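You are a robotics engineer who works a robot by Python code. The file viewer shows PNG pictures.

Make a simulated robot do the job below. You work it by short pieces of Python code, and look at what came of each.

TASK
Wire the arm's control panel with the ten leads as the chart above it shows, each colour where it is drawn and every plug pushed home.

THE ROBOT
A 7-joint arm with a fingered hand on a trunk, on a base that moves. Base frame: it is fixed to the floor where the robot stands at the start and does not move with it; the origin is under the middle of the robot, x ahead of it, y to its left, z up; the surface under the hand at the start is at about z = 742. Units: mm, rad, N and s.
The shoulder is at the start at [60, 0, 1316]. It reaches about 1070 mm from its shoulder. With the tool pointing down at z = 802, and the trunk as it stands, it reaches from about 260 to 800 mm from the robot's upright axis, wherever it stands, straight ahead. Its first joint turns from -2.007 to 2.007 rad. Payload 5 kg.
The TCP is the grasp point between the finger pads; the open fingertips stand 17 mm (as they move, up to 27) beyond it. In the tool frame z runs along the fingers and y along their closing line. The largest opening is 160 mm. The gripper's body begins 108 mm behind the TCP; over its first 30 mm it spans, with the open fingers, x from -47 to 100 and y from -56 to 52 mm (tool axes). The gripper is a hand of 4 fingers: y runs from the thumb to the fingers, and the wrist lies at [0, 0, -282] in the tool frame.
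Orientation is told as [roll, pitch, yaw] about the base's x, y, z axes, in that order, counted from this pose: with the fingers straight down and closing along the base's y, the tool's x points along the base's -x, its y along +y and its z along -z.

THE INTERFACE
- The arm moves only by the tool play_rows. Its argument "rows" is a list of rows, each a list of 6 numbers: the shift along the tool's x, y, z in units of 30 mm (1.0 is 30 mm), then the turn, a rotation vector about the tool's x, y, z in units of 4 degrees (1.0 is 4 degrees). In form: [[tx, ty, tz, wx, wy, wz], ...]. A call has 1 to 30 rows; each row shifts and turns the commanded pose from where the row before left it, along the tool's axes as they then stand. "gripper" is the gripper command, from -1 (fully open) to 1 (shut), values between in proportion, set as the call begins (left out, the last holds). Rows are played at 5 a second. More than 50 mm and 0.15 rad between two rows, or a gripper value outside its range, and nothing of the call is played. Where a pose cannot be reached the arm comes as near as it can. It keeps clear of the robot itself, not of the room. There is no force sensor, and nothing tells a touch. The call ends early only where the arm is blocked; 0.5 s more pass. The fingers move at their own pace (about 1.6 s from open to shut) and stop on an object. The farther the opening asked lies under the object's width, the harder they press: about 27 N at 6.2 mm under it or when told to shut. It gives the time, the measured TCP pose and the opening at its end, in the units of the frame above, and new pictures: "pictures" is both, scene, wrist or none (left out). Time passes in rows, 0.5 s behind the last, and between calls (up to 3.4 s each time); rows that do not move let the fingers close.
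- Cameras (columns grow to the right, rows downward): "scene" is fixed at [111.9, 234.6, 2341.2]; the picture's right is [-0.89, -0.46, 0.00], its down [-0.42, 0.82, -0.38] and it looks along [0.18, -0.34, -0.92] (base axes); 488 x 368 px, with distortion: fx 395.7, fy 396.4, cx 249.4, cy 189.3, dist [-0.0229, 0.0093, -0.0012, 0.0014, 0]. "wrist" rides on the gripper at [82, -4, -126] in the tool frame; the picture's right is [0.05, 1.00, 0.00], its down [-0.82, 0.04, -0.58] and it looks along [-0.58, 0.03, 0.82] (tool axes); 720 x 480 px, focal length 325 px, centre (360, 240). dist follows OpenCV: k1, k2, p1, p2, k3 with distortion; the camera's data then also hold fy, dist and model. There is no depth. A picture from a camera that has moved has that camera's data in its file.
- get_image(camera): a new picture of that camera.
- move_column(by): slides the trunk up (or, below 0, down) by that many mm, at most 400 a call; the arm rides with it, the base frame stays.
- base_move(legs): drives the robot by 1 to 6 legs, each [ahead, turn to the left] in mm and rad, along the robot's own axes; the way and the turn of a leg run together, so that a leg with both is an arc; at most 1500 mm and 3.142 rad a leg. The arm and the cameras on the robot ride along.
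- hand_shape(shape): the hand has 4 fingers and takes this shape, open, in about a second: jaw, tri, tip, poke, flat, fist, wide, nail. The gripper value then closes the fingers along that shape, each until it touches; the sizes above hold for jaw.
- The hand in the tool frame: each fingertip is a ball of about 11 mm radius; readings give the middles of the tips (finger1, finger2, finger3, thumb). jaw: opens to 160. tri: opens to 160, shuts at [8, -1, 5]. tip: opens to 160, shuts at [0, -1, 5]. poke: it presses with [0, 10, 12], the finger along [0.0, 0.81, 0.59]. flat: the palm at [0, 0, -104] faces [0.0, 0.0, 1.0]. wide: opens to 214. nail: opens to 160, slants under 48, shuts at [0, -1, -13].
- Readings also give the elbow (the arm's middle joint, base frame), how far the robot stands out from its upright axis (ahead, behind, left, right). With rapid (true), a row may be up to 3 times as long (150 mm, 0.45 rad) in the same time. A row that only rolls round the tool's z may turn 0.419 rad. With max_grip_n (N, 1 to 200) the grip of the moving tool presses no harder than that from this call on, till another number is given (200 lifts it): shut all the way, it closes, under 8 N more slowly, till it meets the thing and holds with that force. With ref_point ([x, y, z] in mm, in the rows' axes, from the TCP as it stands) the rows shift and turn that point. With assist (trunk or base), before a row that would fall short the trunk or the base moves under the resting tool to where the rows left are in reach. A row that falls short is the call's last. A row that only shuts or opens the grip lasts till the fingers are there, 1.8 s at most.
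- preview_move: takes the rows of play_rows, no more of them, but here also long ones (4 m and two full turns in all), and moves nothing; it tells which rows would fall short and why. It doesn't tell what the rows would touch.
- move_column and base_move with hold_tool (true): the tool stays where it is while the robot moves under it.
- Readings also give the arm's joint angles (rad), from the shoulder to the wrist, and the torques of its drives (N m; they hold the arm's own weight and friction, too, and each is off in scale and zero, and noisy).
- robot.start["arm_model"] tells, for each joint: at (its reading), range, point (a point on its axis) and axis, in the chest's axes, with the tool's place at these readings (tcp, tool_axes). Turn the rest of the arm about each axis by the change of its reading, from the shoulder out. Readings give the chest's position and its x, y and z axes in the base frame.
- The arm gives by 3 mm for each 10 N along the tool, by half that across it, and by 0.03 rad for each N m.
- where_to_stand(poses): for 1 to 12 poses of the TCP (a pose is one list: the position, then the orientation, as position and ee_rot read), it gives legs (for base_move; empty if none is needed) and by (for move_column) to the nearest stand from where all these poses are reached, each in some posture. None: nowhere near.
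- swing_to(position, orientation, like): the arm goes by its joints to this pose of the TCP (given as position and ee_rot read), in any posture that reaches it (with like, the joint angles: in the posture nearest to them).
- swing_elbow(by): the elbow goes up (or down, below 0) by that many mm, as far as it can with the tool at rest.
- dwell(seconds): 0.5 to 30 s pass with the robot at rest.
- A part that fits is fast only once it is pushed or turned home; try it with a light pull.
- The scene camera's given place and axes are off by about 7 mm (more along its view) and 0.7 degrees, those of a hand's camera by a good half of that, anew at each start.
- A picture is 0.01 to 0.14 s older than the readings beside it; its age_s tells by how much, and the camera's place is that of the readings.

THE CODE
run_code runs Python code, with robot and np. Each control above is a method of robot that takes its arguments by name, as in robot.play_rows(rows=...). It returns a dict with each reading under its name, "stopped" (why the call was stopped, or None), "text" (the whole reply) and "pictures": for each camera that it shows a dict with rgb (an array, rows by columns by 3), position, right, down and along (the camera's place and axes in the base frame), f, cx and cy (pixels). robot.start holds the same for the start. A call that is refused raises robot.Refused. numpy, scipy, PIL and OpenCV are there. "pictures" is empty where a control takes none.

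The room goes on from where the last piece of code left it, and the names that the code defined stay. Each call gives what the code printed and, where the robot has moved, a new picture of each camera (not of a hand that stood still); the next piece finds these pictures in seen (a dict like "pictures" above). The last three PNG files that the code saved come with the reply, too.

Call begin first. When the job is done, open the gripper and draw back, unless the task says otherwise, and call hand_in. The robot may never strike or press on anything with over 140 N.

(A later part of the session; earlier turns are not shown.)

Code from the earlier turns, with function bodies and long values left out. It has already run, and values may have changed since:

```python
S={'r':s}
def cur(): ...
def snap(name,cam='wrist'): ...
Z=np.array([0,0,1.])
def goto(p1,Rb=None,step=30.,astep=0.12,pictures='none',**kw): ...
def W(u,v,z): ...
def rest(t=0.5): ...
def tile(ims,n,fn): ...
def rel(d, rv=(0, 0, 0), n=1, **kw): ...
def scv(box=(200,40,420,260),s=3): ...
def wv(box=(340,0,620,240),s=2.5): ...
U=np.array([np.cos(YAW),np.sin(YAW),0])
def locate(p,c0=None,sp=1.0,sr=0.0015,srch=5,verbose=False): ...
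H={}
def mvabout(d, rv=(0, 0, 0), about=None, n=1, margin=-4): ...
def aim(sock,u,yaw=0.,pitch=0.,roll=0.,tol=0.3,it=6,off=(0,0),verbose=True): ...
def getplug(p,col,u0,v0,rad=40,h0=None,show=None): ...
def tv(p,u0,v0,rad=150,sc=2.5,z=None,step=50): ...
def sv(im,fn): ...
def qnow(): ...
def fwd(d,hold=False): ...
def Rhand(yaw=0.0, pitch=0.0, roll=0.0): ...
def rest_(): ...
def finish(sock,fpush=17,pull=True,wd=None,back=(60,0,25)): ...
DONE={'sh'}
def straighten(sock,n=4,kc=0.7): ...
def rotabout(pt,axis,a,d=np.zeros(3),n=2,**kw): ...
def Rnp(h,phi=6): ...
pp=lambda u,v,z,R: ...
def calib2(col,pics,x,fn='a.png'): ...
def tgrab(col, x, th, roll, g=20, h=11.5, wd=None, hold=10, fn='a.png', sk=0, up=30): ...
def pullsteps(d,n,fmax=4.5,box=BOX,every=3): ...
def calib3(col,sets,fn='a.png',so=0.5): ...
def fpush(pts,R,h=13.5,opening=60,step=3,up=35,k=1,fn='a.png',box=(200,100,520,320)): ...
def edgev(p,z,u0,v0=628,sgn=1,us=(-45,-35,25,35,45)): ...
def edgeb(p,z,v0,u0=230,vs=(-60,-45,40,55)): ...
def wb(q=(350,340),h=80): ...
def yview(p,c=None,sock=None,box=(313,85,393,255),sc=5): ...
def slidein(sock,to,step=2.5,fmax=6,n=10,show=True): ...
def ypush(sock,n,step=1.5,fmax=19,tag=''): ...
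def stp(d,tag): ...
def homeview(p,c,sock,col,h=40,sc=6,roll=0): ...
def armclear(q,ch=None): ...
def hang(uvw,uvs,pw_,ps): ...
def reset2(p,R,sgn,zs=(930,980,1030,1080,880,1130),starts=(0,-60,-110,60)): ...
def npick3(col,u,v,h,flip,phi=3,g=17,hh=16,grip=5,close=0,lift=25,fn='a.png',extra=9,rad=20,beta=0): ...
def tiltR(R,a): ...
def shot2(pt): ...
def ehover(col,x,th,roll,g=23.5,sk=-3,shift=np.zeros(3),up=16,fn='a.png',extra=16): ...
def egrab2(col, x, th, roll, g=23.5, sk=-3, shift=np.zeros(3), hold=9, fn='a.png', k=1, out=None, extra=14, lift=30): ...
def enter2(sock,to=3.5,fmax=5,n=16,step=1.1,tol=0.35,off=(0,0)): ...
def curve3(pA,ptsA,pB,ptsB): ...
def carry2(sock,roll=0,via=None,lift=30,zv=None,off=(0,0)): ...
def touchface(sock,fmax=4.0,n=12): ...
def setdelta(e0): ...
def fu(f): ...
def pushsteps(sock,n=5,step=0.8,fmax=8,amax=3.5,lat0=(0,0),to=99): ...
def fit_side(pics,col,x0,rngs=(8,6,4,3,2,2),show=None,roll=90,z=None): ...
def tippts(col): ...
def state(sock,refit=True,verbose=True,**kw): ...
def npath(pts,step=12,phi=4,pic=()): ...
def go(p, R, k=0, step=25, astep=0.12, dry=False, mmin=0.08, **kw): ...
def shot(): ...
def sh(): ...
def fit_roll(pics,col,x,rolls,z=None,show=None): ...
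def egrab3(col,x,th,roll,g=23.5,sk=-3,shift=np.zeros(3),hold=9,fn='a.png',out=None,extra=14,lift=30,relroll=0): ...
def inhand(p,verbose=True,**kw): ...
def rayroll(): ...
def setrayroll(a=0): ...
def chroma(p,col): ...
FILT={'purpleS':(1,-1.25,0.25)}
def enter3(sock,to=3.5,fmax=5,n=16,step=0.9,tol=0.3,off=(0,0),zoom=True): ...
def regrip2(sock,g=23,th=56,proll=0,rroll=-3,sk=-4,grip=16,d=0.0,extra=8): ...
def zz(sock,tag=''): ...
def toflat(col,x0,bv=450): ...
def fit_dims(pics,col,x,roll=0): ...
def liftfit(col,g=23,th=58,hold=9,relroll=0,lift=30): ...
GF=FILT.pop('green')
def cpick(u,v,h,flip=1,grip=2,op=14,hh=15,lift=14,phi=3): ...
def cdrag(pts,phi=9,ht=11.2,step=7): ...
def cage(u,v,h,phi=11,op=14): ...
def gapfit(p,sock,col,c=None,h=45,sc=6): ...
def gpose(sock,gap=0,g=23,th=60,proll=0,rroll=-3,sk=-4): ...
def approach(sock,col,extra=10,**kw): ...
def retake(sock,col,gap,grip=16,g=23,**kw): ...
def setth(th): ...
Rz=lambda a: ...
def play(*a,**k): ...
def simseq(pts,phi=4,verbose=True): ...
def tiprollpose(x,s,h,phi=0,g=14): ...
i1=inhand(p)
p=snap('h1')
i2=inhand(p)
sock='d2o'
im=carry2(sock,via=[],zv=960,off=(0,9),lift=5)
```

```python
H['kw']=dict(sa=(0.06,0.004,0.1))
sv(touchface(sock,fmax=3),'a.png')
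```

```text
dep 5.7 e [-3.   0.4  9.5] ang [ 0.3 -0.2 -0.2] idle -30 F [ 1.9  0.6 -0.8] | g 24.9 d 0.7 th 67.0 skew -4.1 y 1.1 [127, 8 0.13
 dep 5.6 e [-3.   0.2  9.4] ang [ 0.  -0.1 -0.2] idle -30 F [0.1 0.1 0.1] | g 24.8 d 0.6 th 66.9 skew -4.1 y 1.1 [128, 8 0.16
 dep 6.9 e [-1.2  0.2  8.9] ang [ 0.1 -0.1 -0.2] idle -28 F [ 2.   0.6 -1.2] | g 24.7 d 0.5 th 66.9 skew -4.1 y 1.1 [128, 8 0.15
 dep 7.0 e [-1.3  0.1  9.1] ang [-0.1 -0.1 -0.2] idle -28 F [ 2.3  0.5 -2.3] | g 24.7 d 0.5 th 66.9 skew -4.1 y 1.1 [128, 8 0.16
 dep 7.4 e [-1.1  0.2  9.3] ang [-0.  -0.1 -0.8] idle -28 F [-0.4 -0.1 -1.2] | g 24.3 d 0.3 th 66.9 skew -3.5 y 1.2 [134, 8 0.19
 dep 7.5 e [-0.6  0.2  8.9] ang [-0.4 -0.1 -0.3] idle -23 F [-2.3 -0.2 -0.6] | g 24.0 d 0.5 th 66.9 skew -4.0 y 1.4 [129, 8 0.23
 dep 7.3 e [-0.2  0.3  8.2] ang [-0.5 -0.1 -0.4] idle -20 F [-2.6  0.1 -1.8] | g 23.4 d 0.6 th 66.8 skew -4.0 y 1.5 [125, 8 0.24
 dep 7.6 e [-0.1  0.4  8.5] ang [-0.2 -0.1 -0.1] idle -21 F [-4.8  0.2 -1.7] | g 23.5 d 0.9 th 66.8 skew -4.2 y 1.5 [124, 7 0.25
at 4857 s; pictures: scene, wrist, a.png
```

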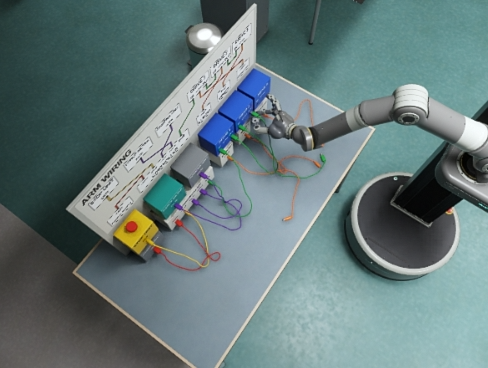

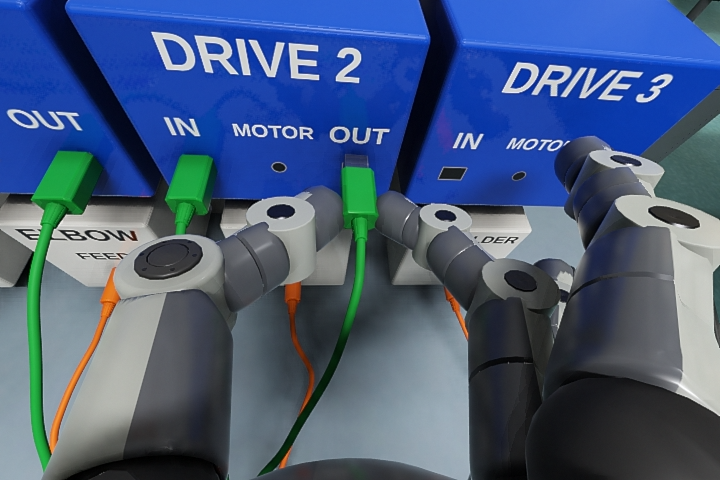

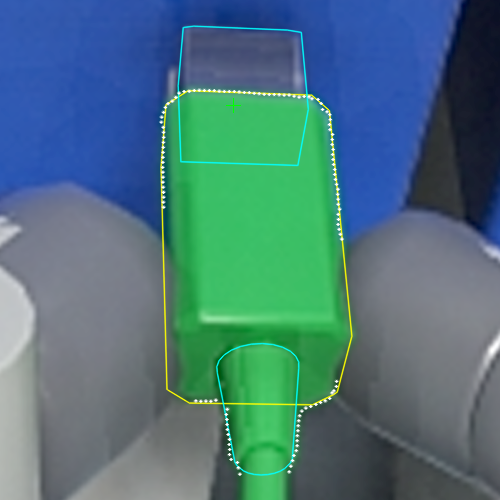

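```python
setdelta(-0.4); mvabout([-7,0,0],margin=-3); im=aim(sock,-3.5); sv(im,'b.png')
print(enter3(sock,to=5.5,fmax=7,n=20))
```

```text
along ray 0.6 -> g 23.9 d 1.3
tip [-3.33  0.46  8.78] roll,up,left [-0.1  0.1  0.7] idle -25.7 k 59 | g 24.6 d 1.2 th 66.7 skew -4.9 y 1.3 [127, 81, -0.07, 0.16]
tip [-2.06 -0.27 -0.43] roll,up,left [ 0.3  0.1 -0.1] idle -28.3 k 61 | g 24.7 d 1.2 th 66.7 skew -4.2 y 0.9 [131, 80, 0.03, 0.28]
tip [-3.69  0.4  -0.15] roll,up,left [0.6 0.1 0.9] idle -29.9 k 62 | g 24.8 d 1.2 th 66.6 skew -5.1 y 1.1 [129, 80, 0.01, 0.25]
tip [-3.9   0.93  0.06] roll,up,left [0.6 0.1 1. ] idle -30.0 k 61 | g 24.8 d 1.2 th 66.6 skew -5.2 y 1.1 [130, 80, -0.03, 0.24]
tip [-3.9   0.84  0.11] roll,up,left [0.5 0.1 0.9] idle -30.0 k 61 | g 24.7 d 1.2 th 66.6 skew -5.2 y 1.1 [131, 81, -0.04, 0.24]
tip [-4.04  0.11 -0.23] roll,up,left [0.5 0.2 0.9] idle -30.2 k 59 | g 24.7 d 1.2 th 66.6 skew -5.2 y 1.1 [131, 81, -0.02, 0.29]
 dep -2.8 e [-3.2 -0.1  0.5] ang [0.7 0.2 1. ] idle -29 F [-2.2 -0.9  1.6] | g 24.8 d 1.2 th 66.5 skew -5.3 y 1.1 [129, 8 0.22
 dep -1.8 e [-2.  -0.6  0.3] ang [0.5 0.2 1. ] idle -28 F [-3.2 -0.8  1.9] | g 24.8 d 1.2 th 66.5 skew -5.2 y 1.1 [132, 8 0.23
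 dep -1.8 e [-1.7 -0.5  0.1] ang [0.5 0.3 1. ] idle -28 F [-1.2 -0.9  1.1] | g 24.8 d 1.2 th 66.5 skew -5.3 y 1.1 [132, 8 0.27
 dep -1.9 e [-1.8 -0.5  0.1] ang [0.2 0.3 1. ] idle -28 F [-0.9 -0.4  0.9] | g 24.8 d 1.2 th 66.4 skew -5.3 y 1.1 [132, 8 0.27
 dep -2.2 e [-2.1 -0.1  0. ] ang [0.5 0.3 0.9] idle -28 F [-3.1 -1.4  2. ] | g 24.7 d 1.2 th 66.4 skew -5.1 y 1.1 [131, 8 0.24
 dep -0.7 e [-0.7  0.7 -0. ] ang [0.1 0.4 1. ] idle -27 F [-0.5  0.   0.5] | g 24.7 d 1.2 th 66.4 skew -5.3 y 1.1 [131, 8 0.24
 dep -0.9 e [-0.7  0.3 -0.2] ang [0.2 0.4 1. ] idle -27 F [ 0.8  0.1 -0.5] | g 24.7 d 1.2 th 66.3 skew -5.2 y 1.1 [131, 8 0.24
 dep -1.0 e [-0.7  0.4 -0.3] ang [0.1 0.4 1. ] idle -27 F [-1.6 -0.5  0.7] | g 24.7 d 1.2 th 66.3 skew -5.3 y 1.1 [132, 8 0.24
 dep -0.4 e [-0.3 -0.   0. ] ang [0.1 0.5 1. ] idle -26 F [-0.7 -0.3  0.1] | g 24.7 d 1.2 th 66.3 skew -5.2 y 1.1 [131, 8 0.24
 dep 0.3 e [ 0.1 -0.5  0.5] ang [-0.   0.5  1. ] idle -26 F [-3.3 -0.8  1.7] | g 24.7 d 1.2 th 66.2 skew -5.3 y 1.1 [132, 8 0.23
 dep 1.7 e [ 1.9 -0.4 -0. ] ang [-0.7  0.5  1.4] idle -24 F [-1.3 -0.3  0.4] | g 24.8 d 1.2 th 66.2 skew -5.7 y 1.0 [132, 8 0.26
 dep 2.6 e [ 2.1 -0.5  0.7] ang [-0.8  0.6  0.5] idle -24 F [-2.3 -0.9  0.5] | g 24.7 d 1.2 th 66.2 skew -4.7 y 1.2 [137, 8 0.32
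 dep 2.5 e [ 2.2 -0.4  0.5] ang [-0.8  0.6  0.5] idle -24 F [-2.9 -0.8  0.8] | g 24.7 d 1.2 th 66.1 skew -4.7 y 1.2 [138, 8 0.27
 dep 2.7 e [ 2.8 -0.4  0.2] ang [-1.1  0.6  0.8] idle -23 F [-2.2 -0.5 -0.8] | g 24.5 d 1.2 th 66.1 skew -5.1 y 1.2 [136, 8 0.2
 dep 3.3 e [ 2.6 -0.2  0.9] ang [-1.4  0.6  1.1] idle -19 F [-3.9 -0.5 -0.4] | g 24.6 d 1.2 th 66.1 skew -5.4 y 1.4 [125, 7 0.22
 dep 3.5 e [ 2.8 -0.2  0.9] ang [-1.4  0.7  1.2] idle -19 F [-6.3 -0.7  0.6] | g 24.4 d 1.2 th 66.0 skew -5.4 y 1.4 [125, 8 0.28
 dep 3.6 e [ 3.1 -0.2  0.7] ang [-1.   0.7  1.2] idle -18 F [-4.8 -1.  -0.6] | g 24.4 d 1.2 th 66.0 skew -5.5 y 1.4 [125, 8 0.23
 dep 4.4 e [3.5 0.1 1.2] ang [-0.2  0.7  1.3] idle -18 F [-8.6 -1.2  0.5] | g 24.1 d 1.2 th 66.0 skew -5.5 y 1.5 [125, 7 0.2
4.412972745107685
at 4868 s; pictures: scene, wrist, b.png, a.png
```

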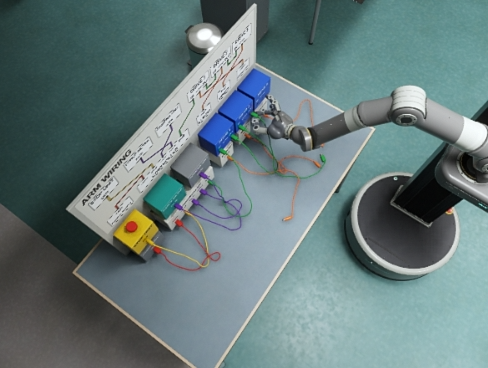

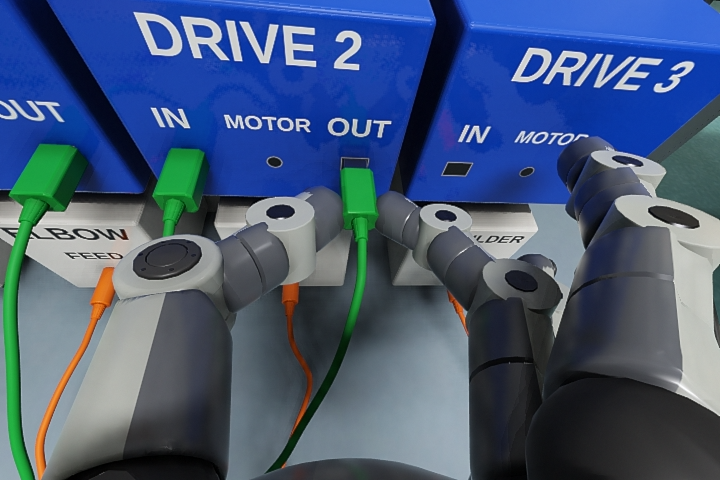

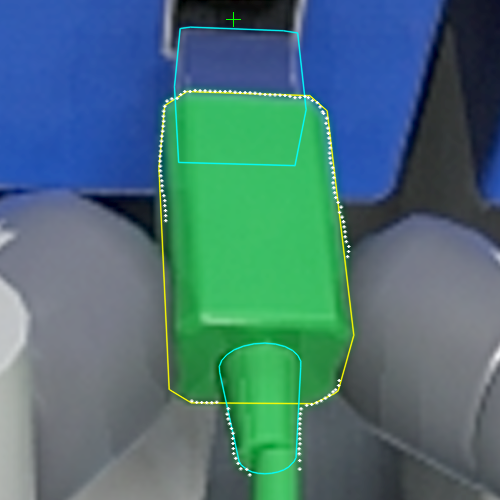

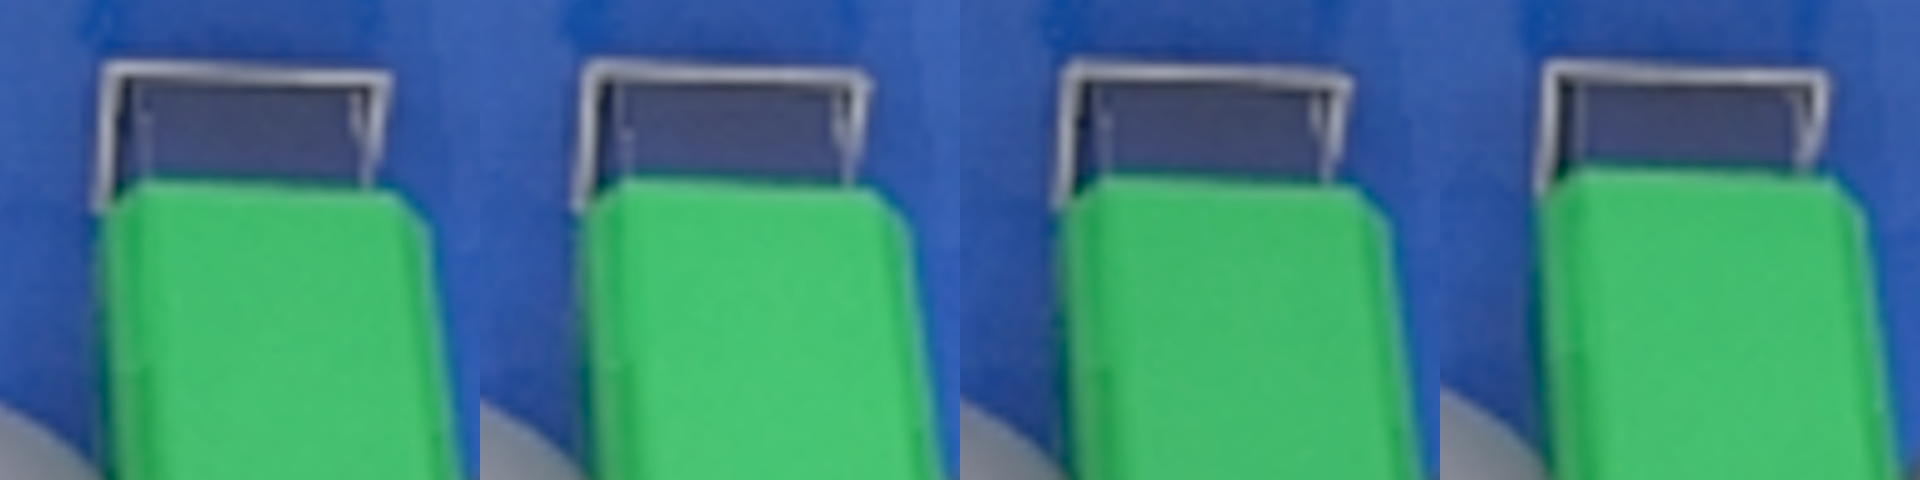

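```python
pushsteps(sock,n=4,step=0.9,fmax=10.5,to=5.8)
```

```text
fu -7.6 o 10.5 dep 6.6 e [5.5 0.1 1.3] ang [-0.   0.6  1.3] idle -15 F [-7.8 -1.9  0.2] | g 23.9 d 1.3 th 66.0 skew -5.6 y 1.6 [125, 7 0.2
at 4869 s; pictures: scene, wrist, a.png
```

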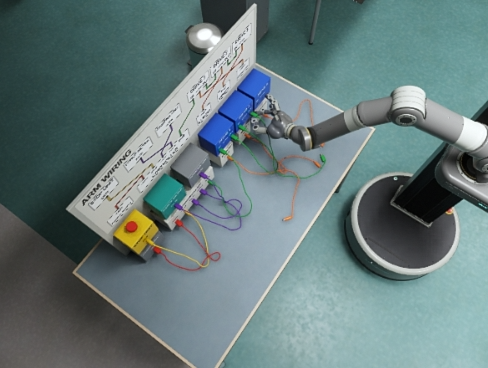

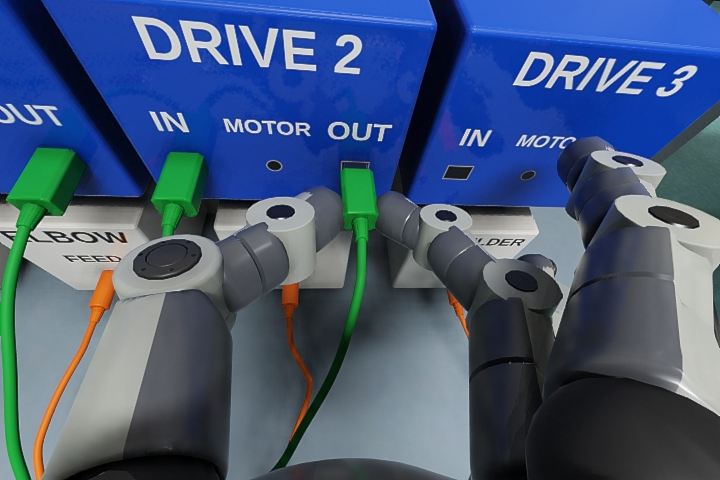

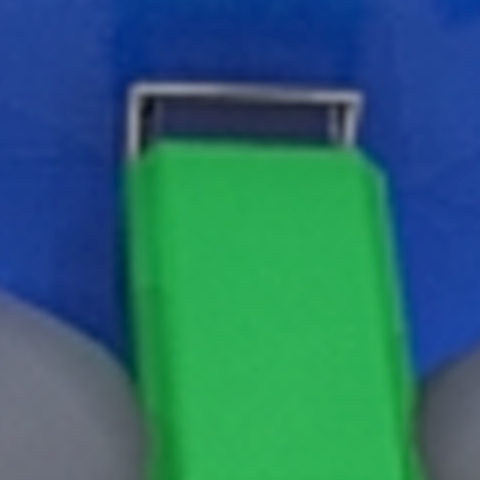

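```python
H['kw']={}
regrip2(sock,g=24,th=60,proll=0,rroll=-3,sk=-4,grip=16,extra=7)
straighten(sock)
pushsteps(sock,n=16,step=1.3,fmax=20,to=12.0)
```

```text
depth after easing 6.6
regrip o 13.1 dep 6.0 e [ 6.  -0.3  0.4] ang [-1.7  2.4 -3.3] idle -15 F [ 0.2 -1.2  0.2] | g 22.4 d 0.1 th 57.6 skew -3.4 y -1.0 [138,  0.18
str dep 6.1 e [ 5.9 -0.3  0.3] ang [-2.4  1.  -2.4] idle -15 F [ 3.7  0.8 -2.1] | g 22.5 d 0.1 th 58.9 skew -4.3 y -1.2 [138,  0.21
str dep 6.1 e [ 5.9 -0.3  0.4] ang [-2.8  0.8 -2.2] idle -15 F [ 3.2  1.3 -1.8] | g 22.5 d 0.1 th 59.1 skew -4.5 y -1.2 [137,  0.25
str dep 6.0 e [ 6.  -0.1  0.1] ang [-1.3  0.1 -1.4] idle -15 F [ 1.9  1.9 -1.9] | g 22.5 d 0.1 th 59.7 skew -5.3 y -1.3 [136,  0.23
str dep 6.1 e [ 5.9 -0.4  0.3] ang [-2.2  0.3 -1.2] idle -15 F [ 1.5  2.  -2.1] | g 22.4 d 0.1 th 59.5 skew -5.5 y -1.3 [136,  0.2
fu -2.8 o 13.2 dep 6.0 e [ 5.9 -0.3  0.3] ang [-2.3  0.8  0.2] idle -15 F [-2.1  2.  -0.6] | g 22.4 d 0.1 th 58.9 skew -6.8 y -1.3 [136,  0.21
fu -3.4 o 13.0 dep 6.2 e [ 6.3 -0.5  0.1] ang [-1.9  1.1  0.1] idle -14 F [-2.   2.8 -1.2] | g 22.1 d 0.1 th 58.6 skew -6.7 y -1.1 [137,  0.24
fu -6.8 o 13.0 dep 6.4 e [ 6.3 -0.3  0.4] ang [-1.3  1.3  0.5] idle -14 F [-6.4  1.3 -0.3] | g 22.1 d 0.1 th 58.3 skew -7.0 y -1.2 [135,  0.2
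fu -7.6 o 13.1 dep 6.5 e [ 6.3 -0.5  0.7] ang [-1.9  1.7  0.1] idle -14 F [-6.2  2.3 -1.2] | g 21.9 d 0.1 th 57.8 skew -6.6 y -1.1 [138,  0.2
fu -11.2 o 13.1 dep 6.8 e [ 6.8 -0.5  0.2] ang [-1.7  0.9 -0.1] idle -13 F [-9.   1.1 -1.8] | g 21.7 d 0.1 th 58.6 skew -6.4 y -1.0 [135,  0.21
fu -12.9 o 13.1 dep 7.6 e [ 7.9 -0.5 -0.1] ang [-1.6  1.1 -0.1] idle -12 F [-10.1   1.6  -2.3] | g 21.6 d 0.1 th 58.4 skew -6.5 y -0.9 [135,  0.22
fu -15.1 o 13.2 dep 7.9 e [ 7.8 -0.4  0.4] ang [-1.8  1.  -0.1] idle -12 F [-11.7   0.9  -2.8] | g 21.8 d 0.1 th 58.5 skew -6.5 y -0.8 [131,  0.2
fu -16.8 o 13.2 dep 8.1 e [ 7.9 -0.4  0.5] ang [-2.   1.3 -0.3] idle -12 F [-13.9   1.5  -2.4] | g 21.7 d 0.1 th 58.2 skew -6.3 y -0.8 [131,  0.22
fu -17.0 o 13.2 dep 8.4 e [ 8.3 -0.4  0.4] ang [-2.   1.  -0.2] idle -11 F [-14.5   1.6  -2.1] | g 21.8 d 0.1 th 58.4 skew -6.4 y -0.7 [135,  0.23
fu -20.6 o 13.5 dep 8.6 e [ 8.6 -0.4  0.1] ang [-1.7  0.6 -0.2] idle -11 F [-15.4   1.9  -4.3] | g 21.8 d 0.1 th 58.8 skew -6.4 y -0.7 [134,  0.18
at 4882 s; pictures: scene, wrist, b.png, a.png
```

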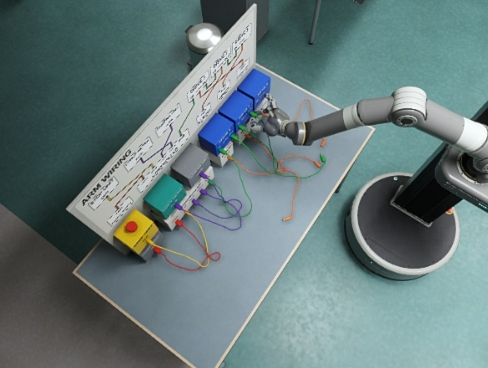

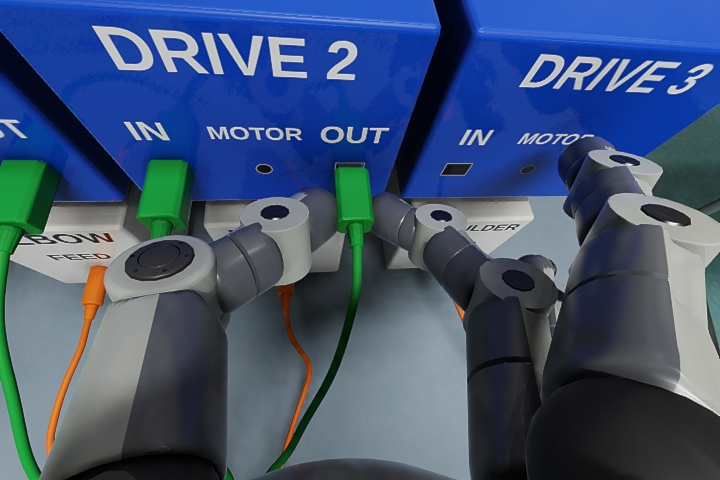

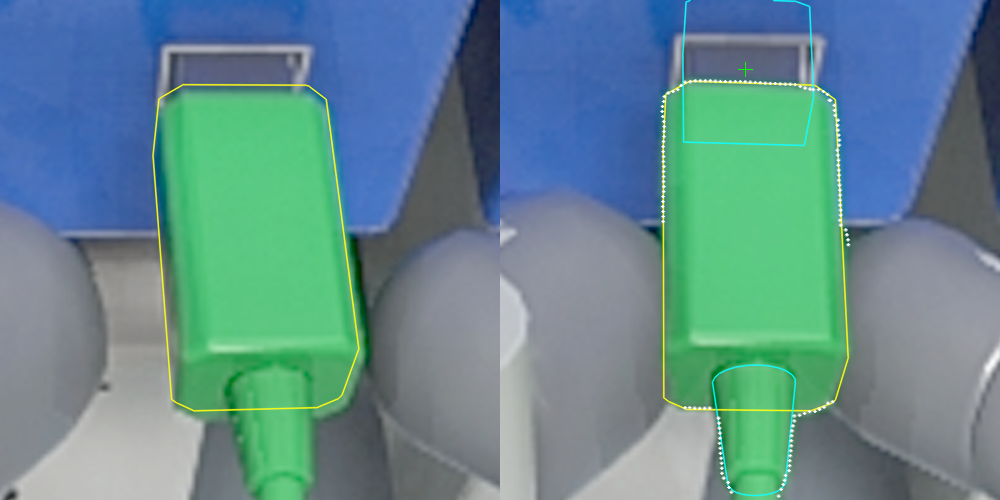

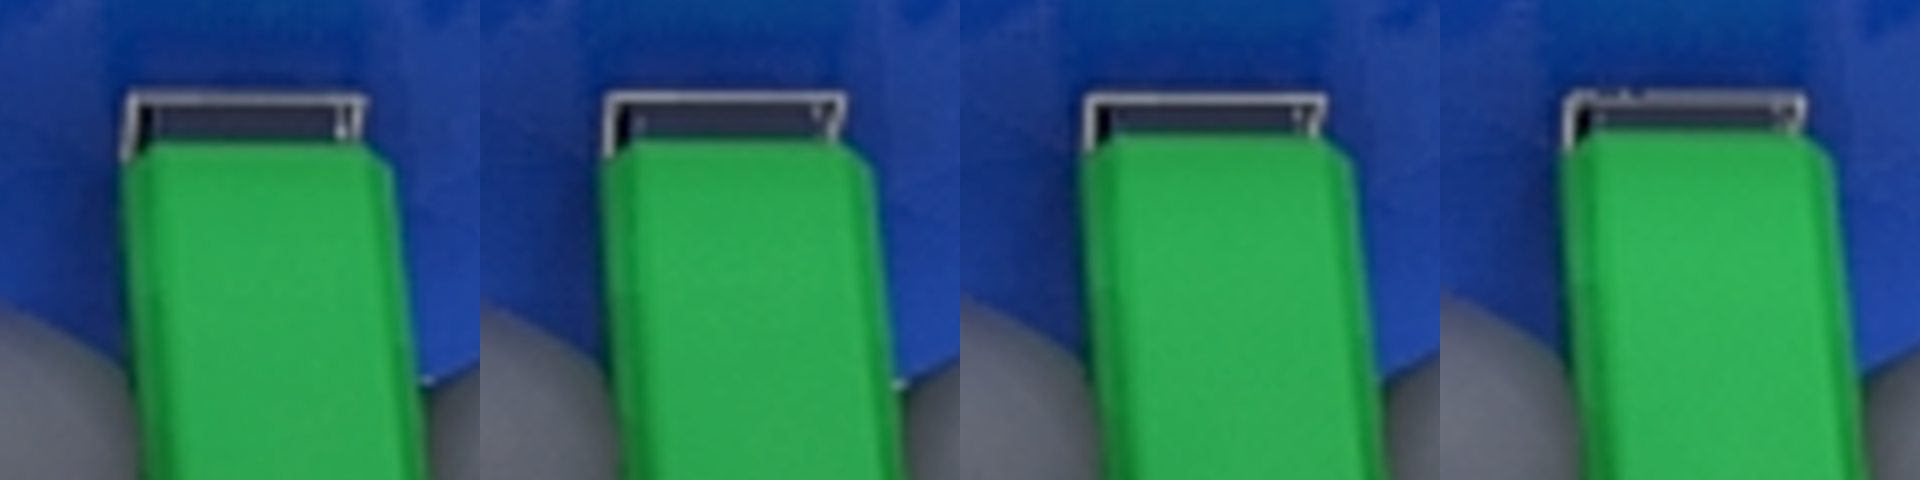

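```python
pushsteps(sock,n=10,step=1.2,fmax=27,to=12.0)
```

```text
fu -15.7 o 13.5 dep 12.4 e [12.3 -0.3  0.4] ang [-1.7  1.2  0.1] idle -7 F [-12.7   1.4  -2.5] | g 21.7 d 0.1 th 58.2 skew -6.8 y -0.6 [135,  0.27
at 4883 s; pictures: scene, wrist, a.png
```

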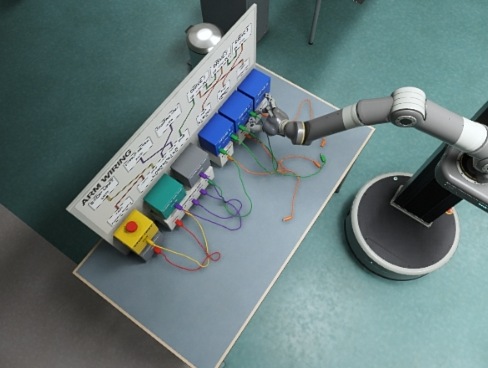

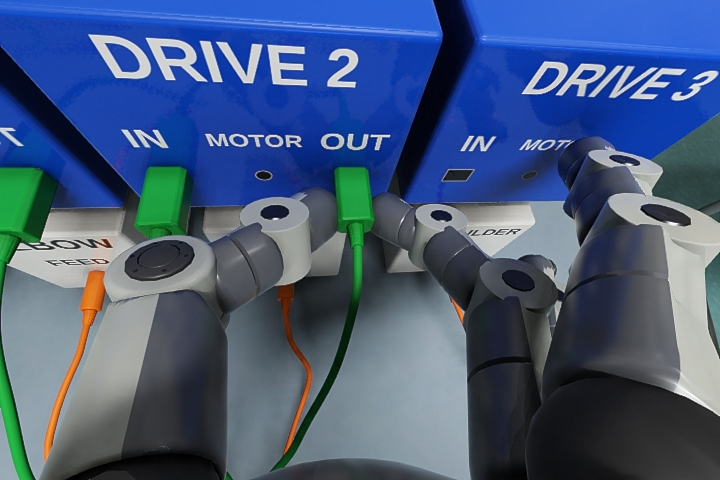

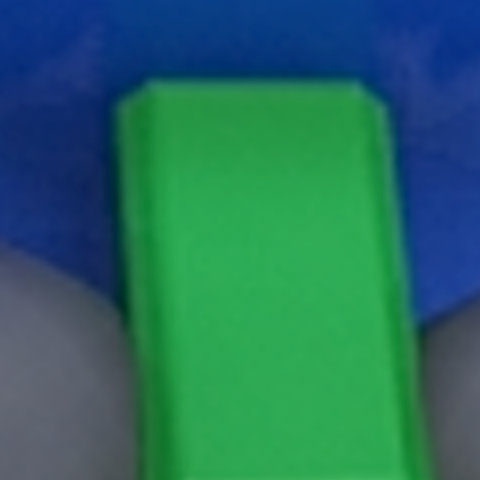

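```python
finish(sock,fpush=17,wd=12,back=(40,0,35)); DONE.add(sock)
p=snap('chk'); c,k=locate(p)
ims=[gapfit(p,s_,'green',c)[1] for s_ in ('d2o','d2i')]; tile(ims,2,'a.png'); sv(scv((215,80,375,235),6),'b.png')
```

```text
push dep 13.0 e [12.7 -0.3  1. ] ang [-2.3  2.3  0.3] idle -7 F [-15.2   1.5  -3.1] | g 21.7 d 0.1 th 57.1 skew -6.9 y -0.7 [137,  0.24
push dep 12.8 e [12.8 -0.3  0.3] ang [-2.2  1.3  0.3] idle -6 F [-14.8   1.5  -4.4] | g 21.5 d 0.1 th 58.1 skew -6.9 y -0.6 [136,  0.23
push dep 13.0 e [12.8 -0.3  0.8] ang [-1.9  2.4  0.3] idle -6 F [-17.1   0.8  -3.8] | g 21.3 d 0.1 th 56.9 skew -6.8 y -0.5 [135,  0.23
ease dep 12.9 e [12.9 -0.3  0.6] ang [-1.8  2.3  0.5] idle -7 F [-3.3  3.3 -5.3] | g 21.5 d 0.1 th 57.1 skew -7.1 y -0.8 [130,  0.21
pull dep 12.9 e [13.  -0.3  0.2] ang [-1.7  1.2  0.6] idle -7 F [ 0.5  2.7 -4.6] | g 21.8 d 0.1 th 58.2 skew -7.2 y -1.1 [130,  0.18
pull dep 12.6 e [12.7 -0.3  0.1] ang [-2.6  0.5  0.6] idle -7 F [ 1.4  2.9 -3. ] | g 22.0 d 0.1 th 59.1 skew -7.3 y -1.2 [129,  0.31
pull dep 12.9 e [12.7 -0.3  0.7] ang [-2.4  1.1  0.7] idle -8 F [ 4.9  3.7 -4.9] | g 22.2 d 0.1 th 58.6 skew -7.3 y -1.4 [129,  0.27
re dep 12.5 e [12.5 -0.4 -0. ] ang [-1.9 -0.3  0.5] idle -8 F [-4.   3.  -2.8] | g 22.0 d 0.1 th 59.9 skew -7.2 y -1.4 [127,  0.3
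re dep 12.6 e [12.6 -0.4  0.1] ang [-1.1  0.2  0.5] idle -7 F [-11.6   1.2  -2.1] | g 21.5 d 0.1 th 59.3 skew -7.1 y -1.1 [128,  0.29
ease dep 12.8 e [12.7 -0.3  0.5] ang [-1.9  0.8  0.5] idle -7 F [-2.3  3.1 -4.4] | g 21.6 d 0.1 th 58.6 skew -7.1 y -1.1 [129,  0.21
home depth 13.0 under pull 12.922100612070619
d2o gap -0.9 yaw,pitch [0.9 0.4] dv -0.4 74 0.21
d2i gap -0.8 yaw,pitch [-0.8  1.7] dv -0.1 78 0.24
at 4891 s; pictures: scene, wrist, a.png, b.png
```

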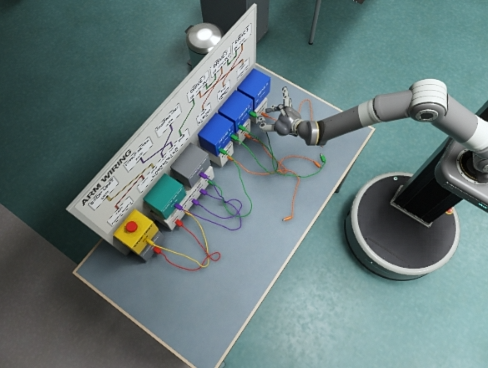

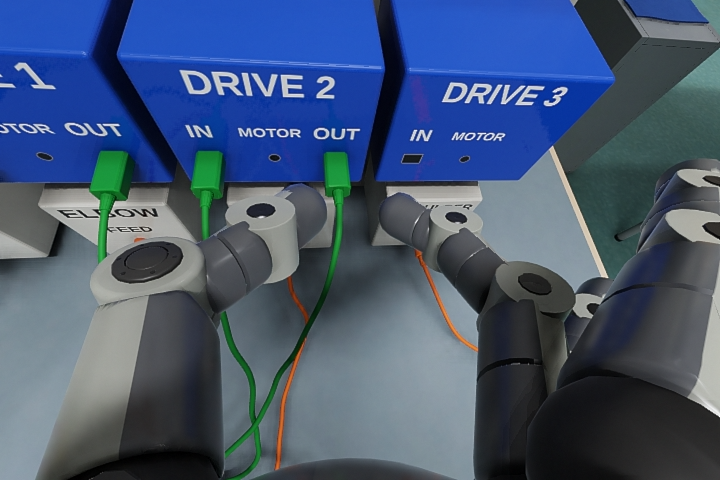

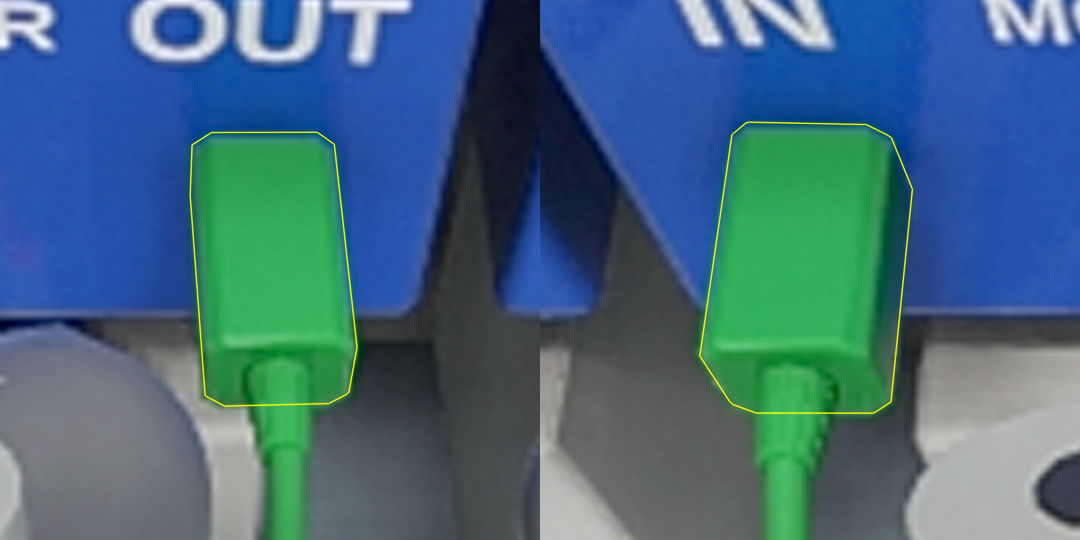

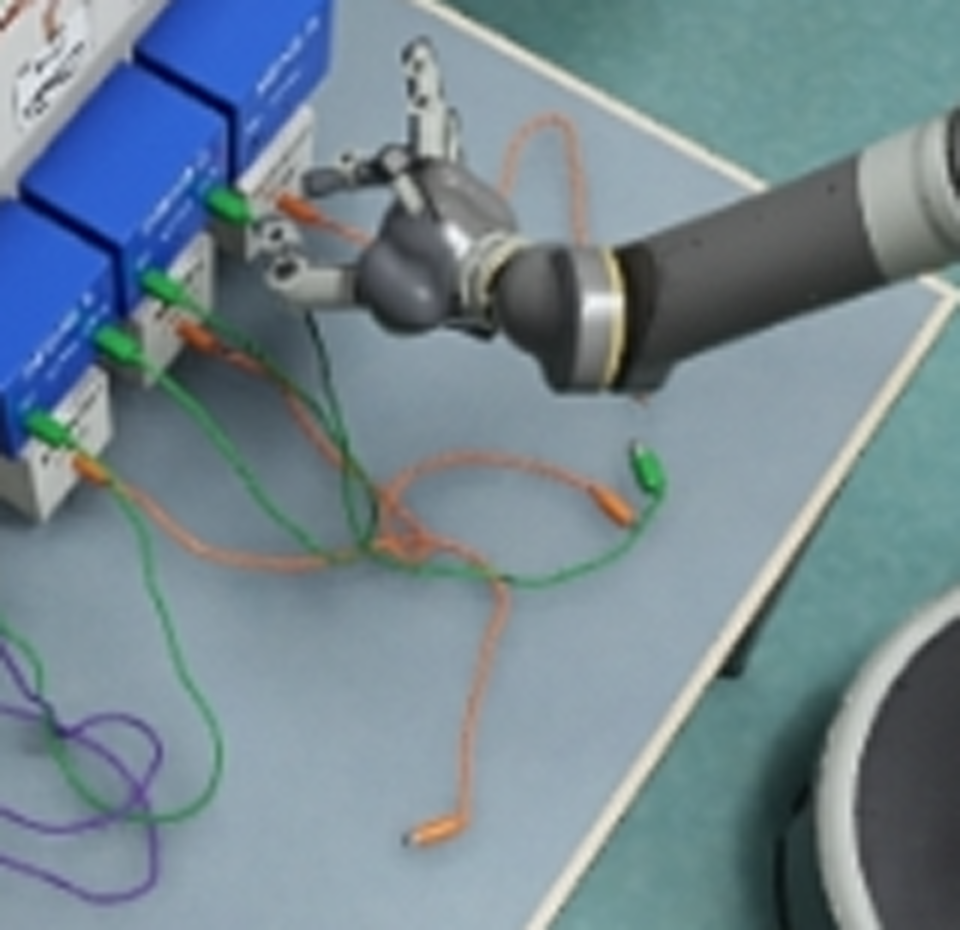

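```python
FILT.pop('green',None); H['kw']={}
goto(cur()[0]-U*220+Z*50,cur()[1],20)
H['nail']=dict(flip=0,phi=3,beta=0,col='green',g=17)
Rq=Rnp(330,3); reset2(pp(-350,-380,130,Rq),Rq,+1); print(qnow().round(2))
```

```text
swung 930 (np.float64(175.0), array([-350., -380.,  928.]), array([-277., -247., 1015.]))
pos [190.9, -611.1, 930.0] rot [0.05, -0.001, -0.653] open 23.6 q [1.3, 0.503, 0.007, 1.885, -0.169, 0.838, -1.044] t 4897.9
[ 1.3   0.5   0.01  1.88 -0.17  0.84 -1.04]
at 4898 s; pictures: scene, wrist
```

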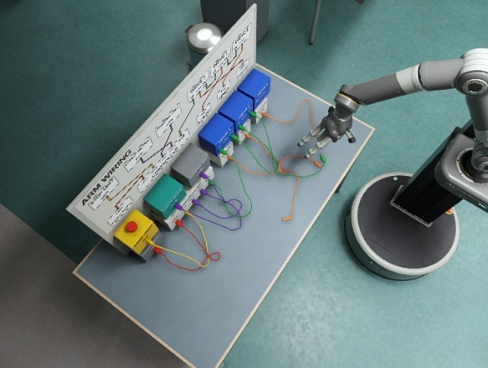

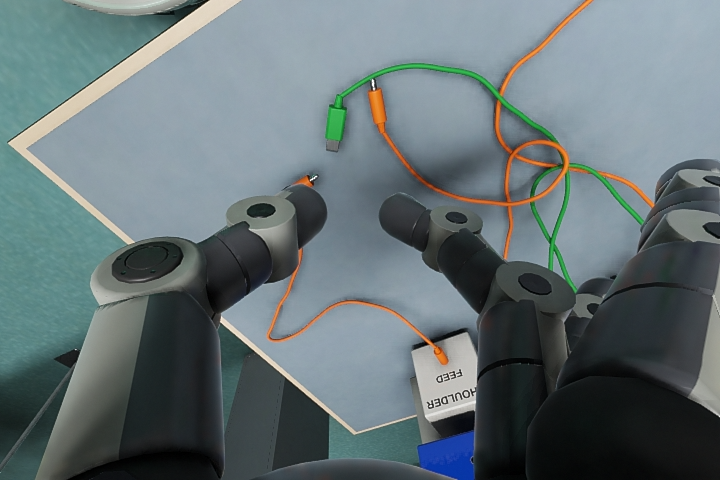

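```python
p=snap('z'); sv(wv((480,90,620,290),6),'a.png')
x=getplug(p,'green',-335,-395,40,335,show='b.png'); xs=getplug(p,'greenS',-335,-395,40,335)
sv(tv(p,-350,-360,90,5,step=20),'c.png')
```

```text
plug green P [-337.41 -401.13  748.2 ] yaw -37.7 pitch,roll [-0.    0.01] bias -0.57 n 44 med 0.05
plug greenS P [-338.93 -400.08  749.7 ] yaw -37.5 pitch,roll [-0.   -0.01] bias 2.11 n 54 med 0.06
at 4898 s; pictures: a.png, b.png, c.png
```

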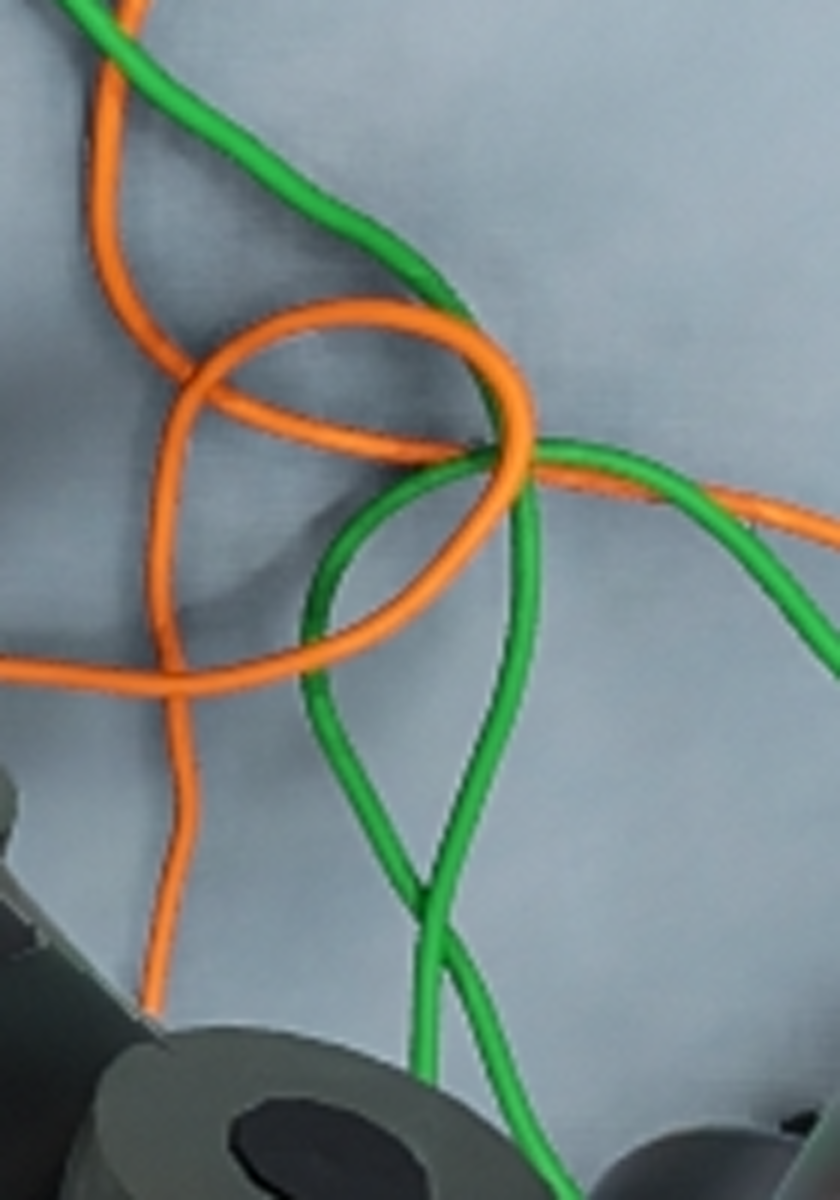

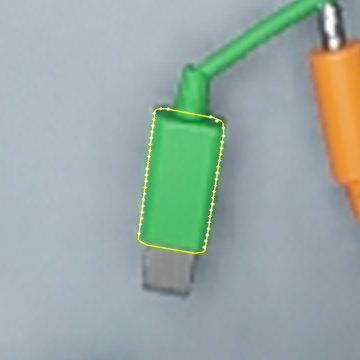

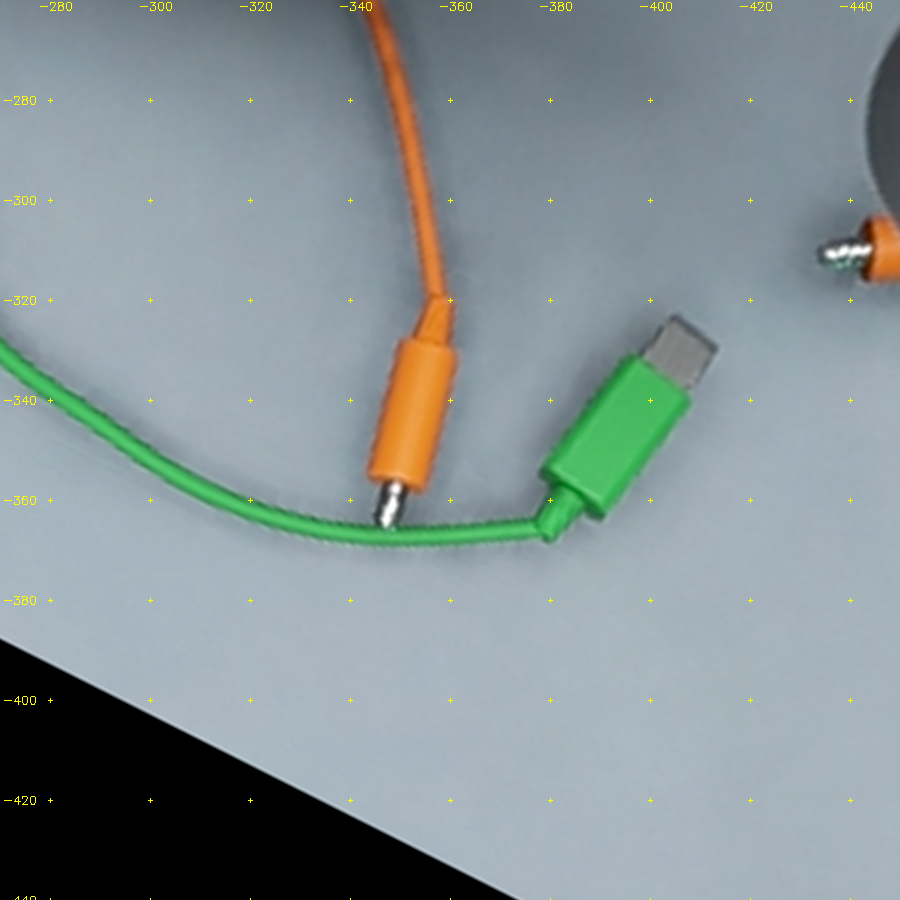

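```python
x=npick3('green',-337.4,-401,322,0,hh=16,g=17,extra=8)
print(qnow().round(2))
```

```text
plug green P [-336.46 -398.46  748.2 ] yaw -37.5 pitch,roll [0. 0.] bias -0.53 n 77 med 0.06
plug green P [-335.76 -399.76  748.2 ] yaw -37.4 pitch,roll [0.   0.01] bias -0.26 n 87 med 0.06
down [22.5 16.3 24.7 16. ] [ 0.6  1.  -2.5]
held 9.2 [[29.8, 107.7, -1.0], [-0.1, 13.6, -11.6], [-30.9, 100.1, 1.3], [-0.2, -18.5, -14.0]]
[ 1.31  0.81 -0.    1.88 -0.03  0.48 -0.88]
at 4911 s; pictures: scene, wrist, a.png
```

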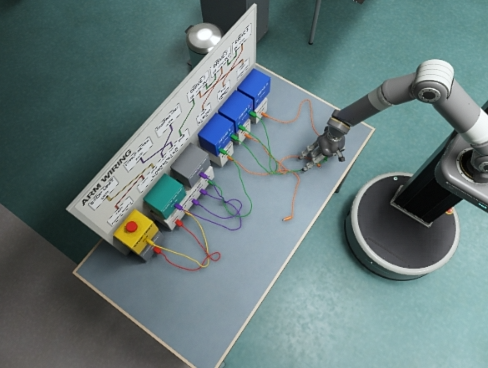

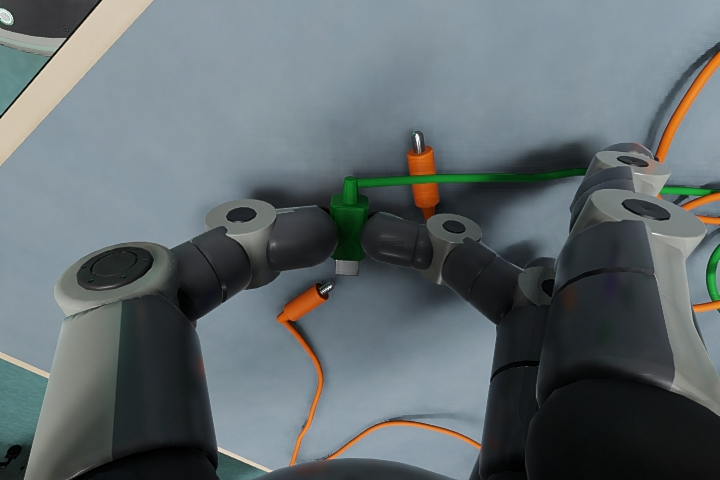

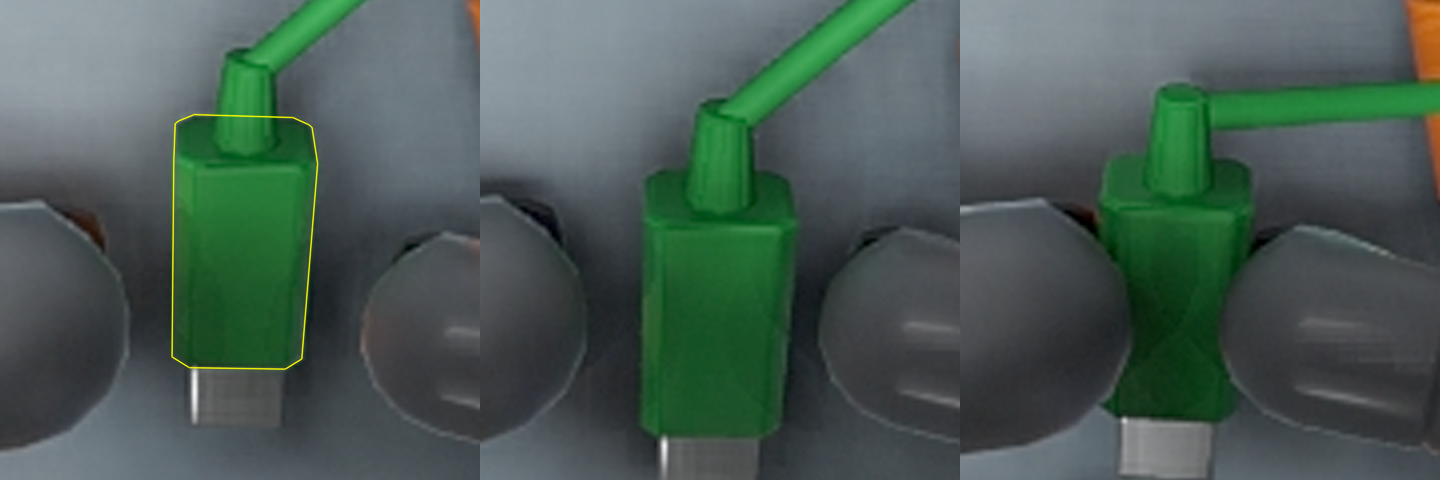

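```python
ims=[]; BX=(200,50,390,287)
npath([(-350,-350,110,290),(-350,-270,200,235),(-400,-260,290,190)],pic=(0,1,2),phi=3)
tile(ims,3,'a.png'); sv(scv((215,80,375,235),6),'b.png'); print(qnow().round(2))
```

```text
opening 9.2 z 839
 opening 9.1 z 929
 opening 9.1 z 1020
[ 0.34  0.56 -0.87  1.76  0.08  1.24  1.26]
at 4919 s; pictures: scene, wrist, a.png, b.png
```

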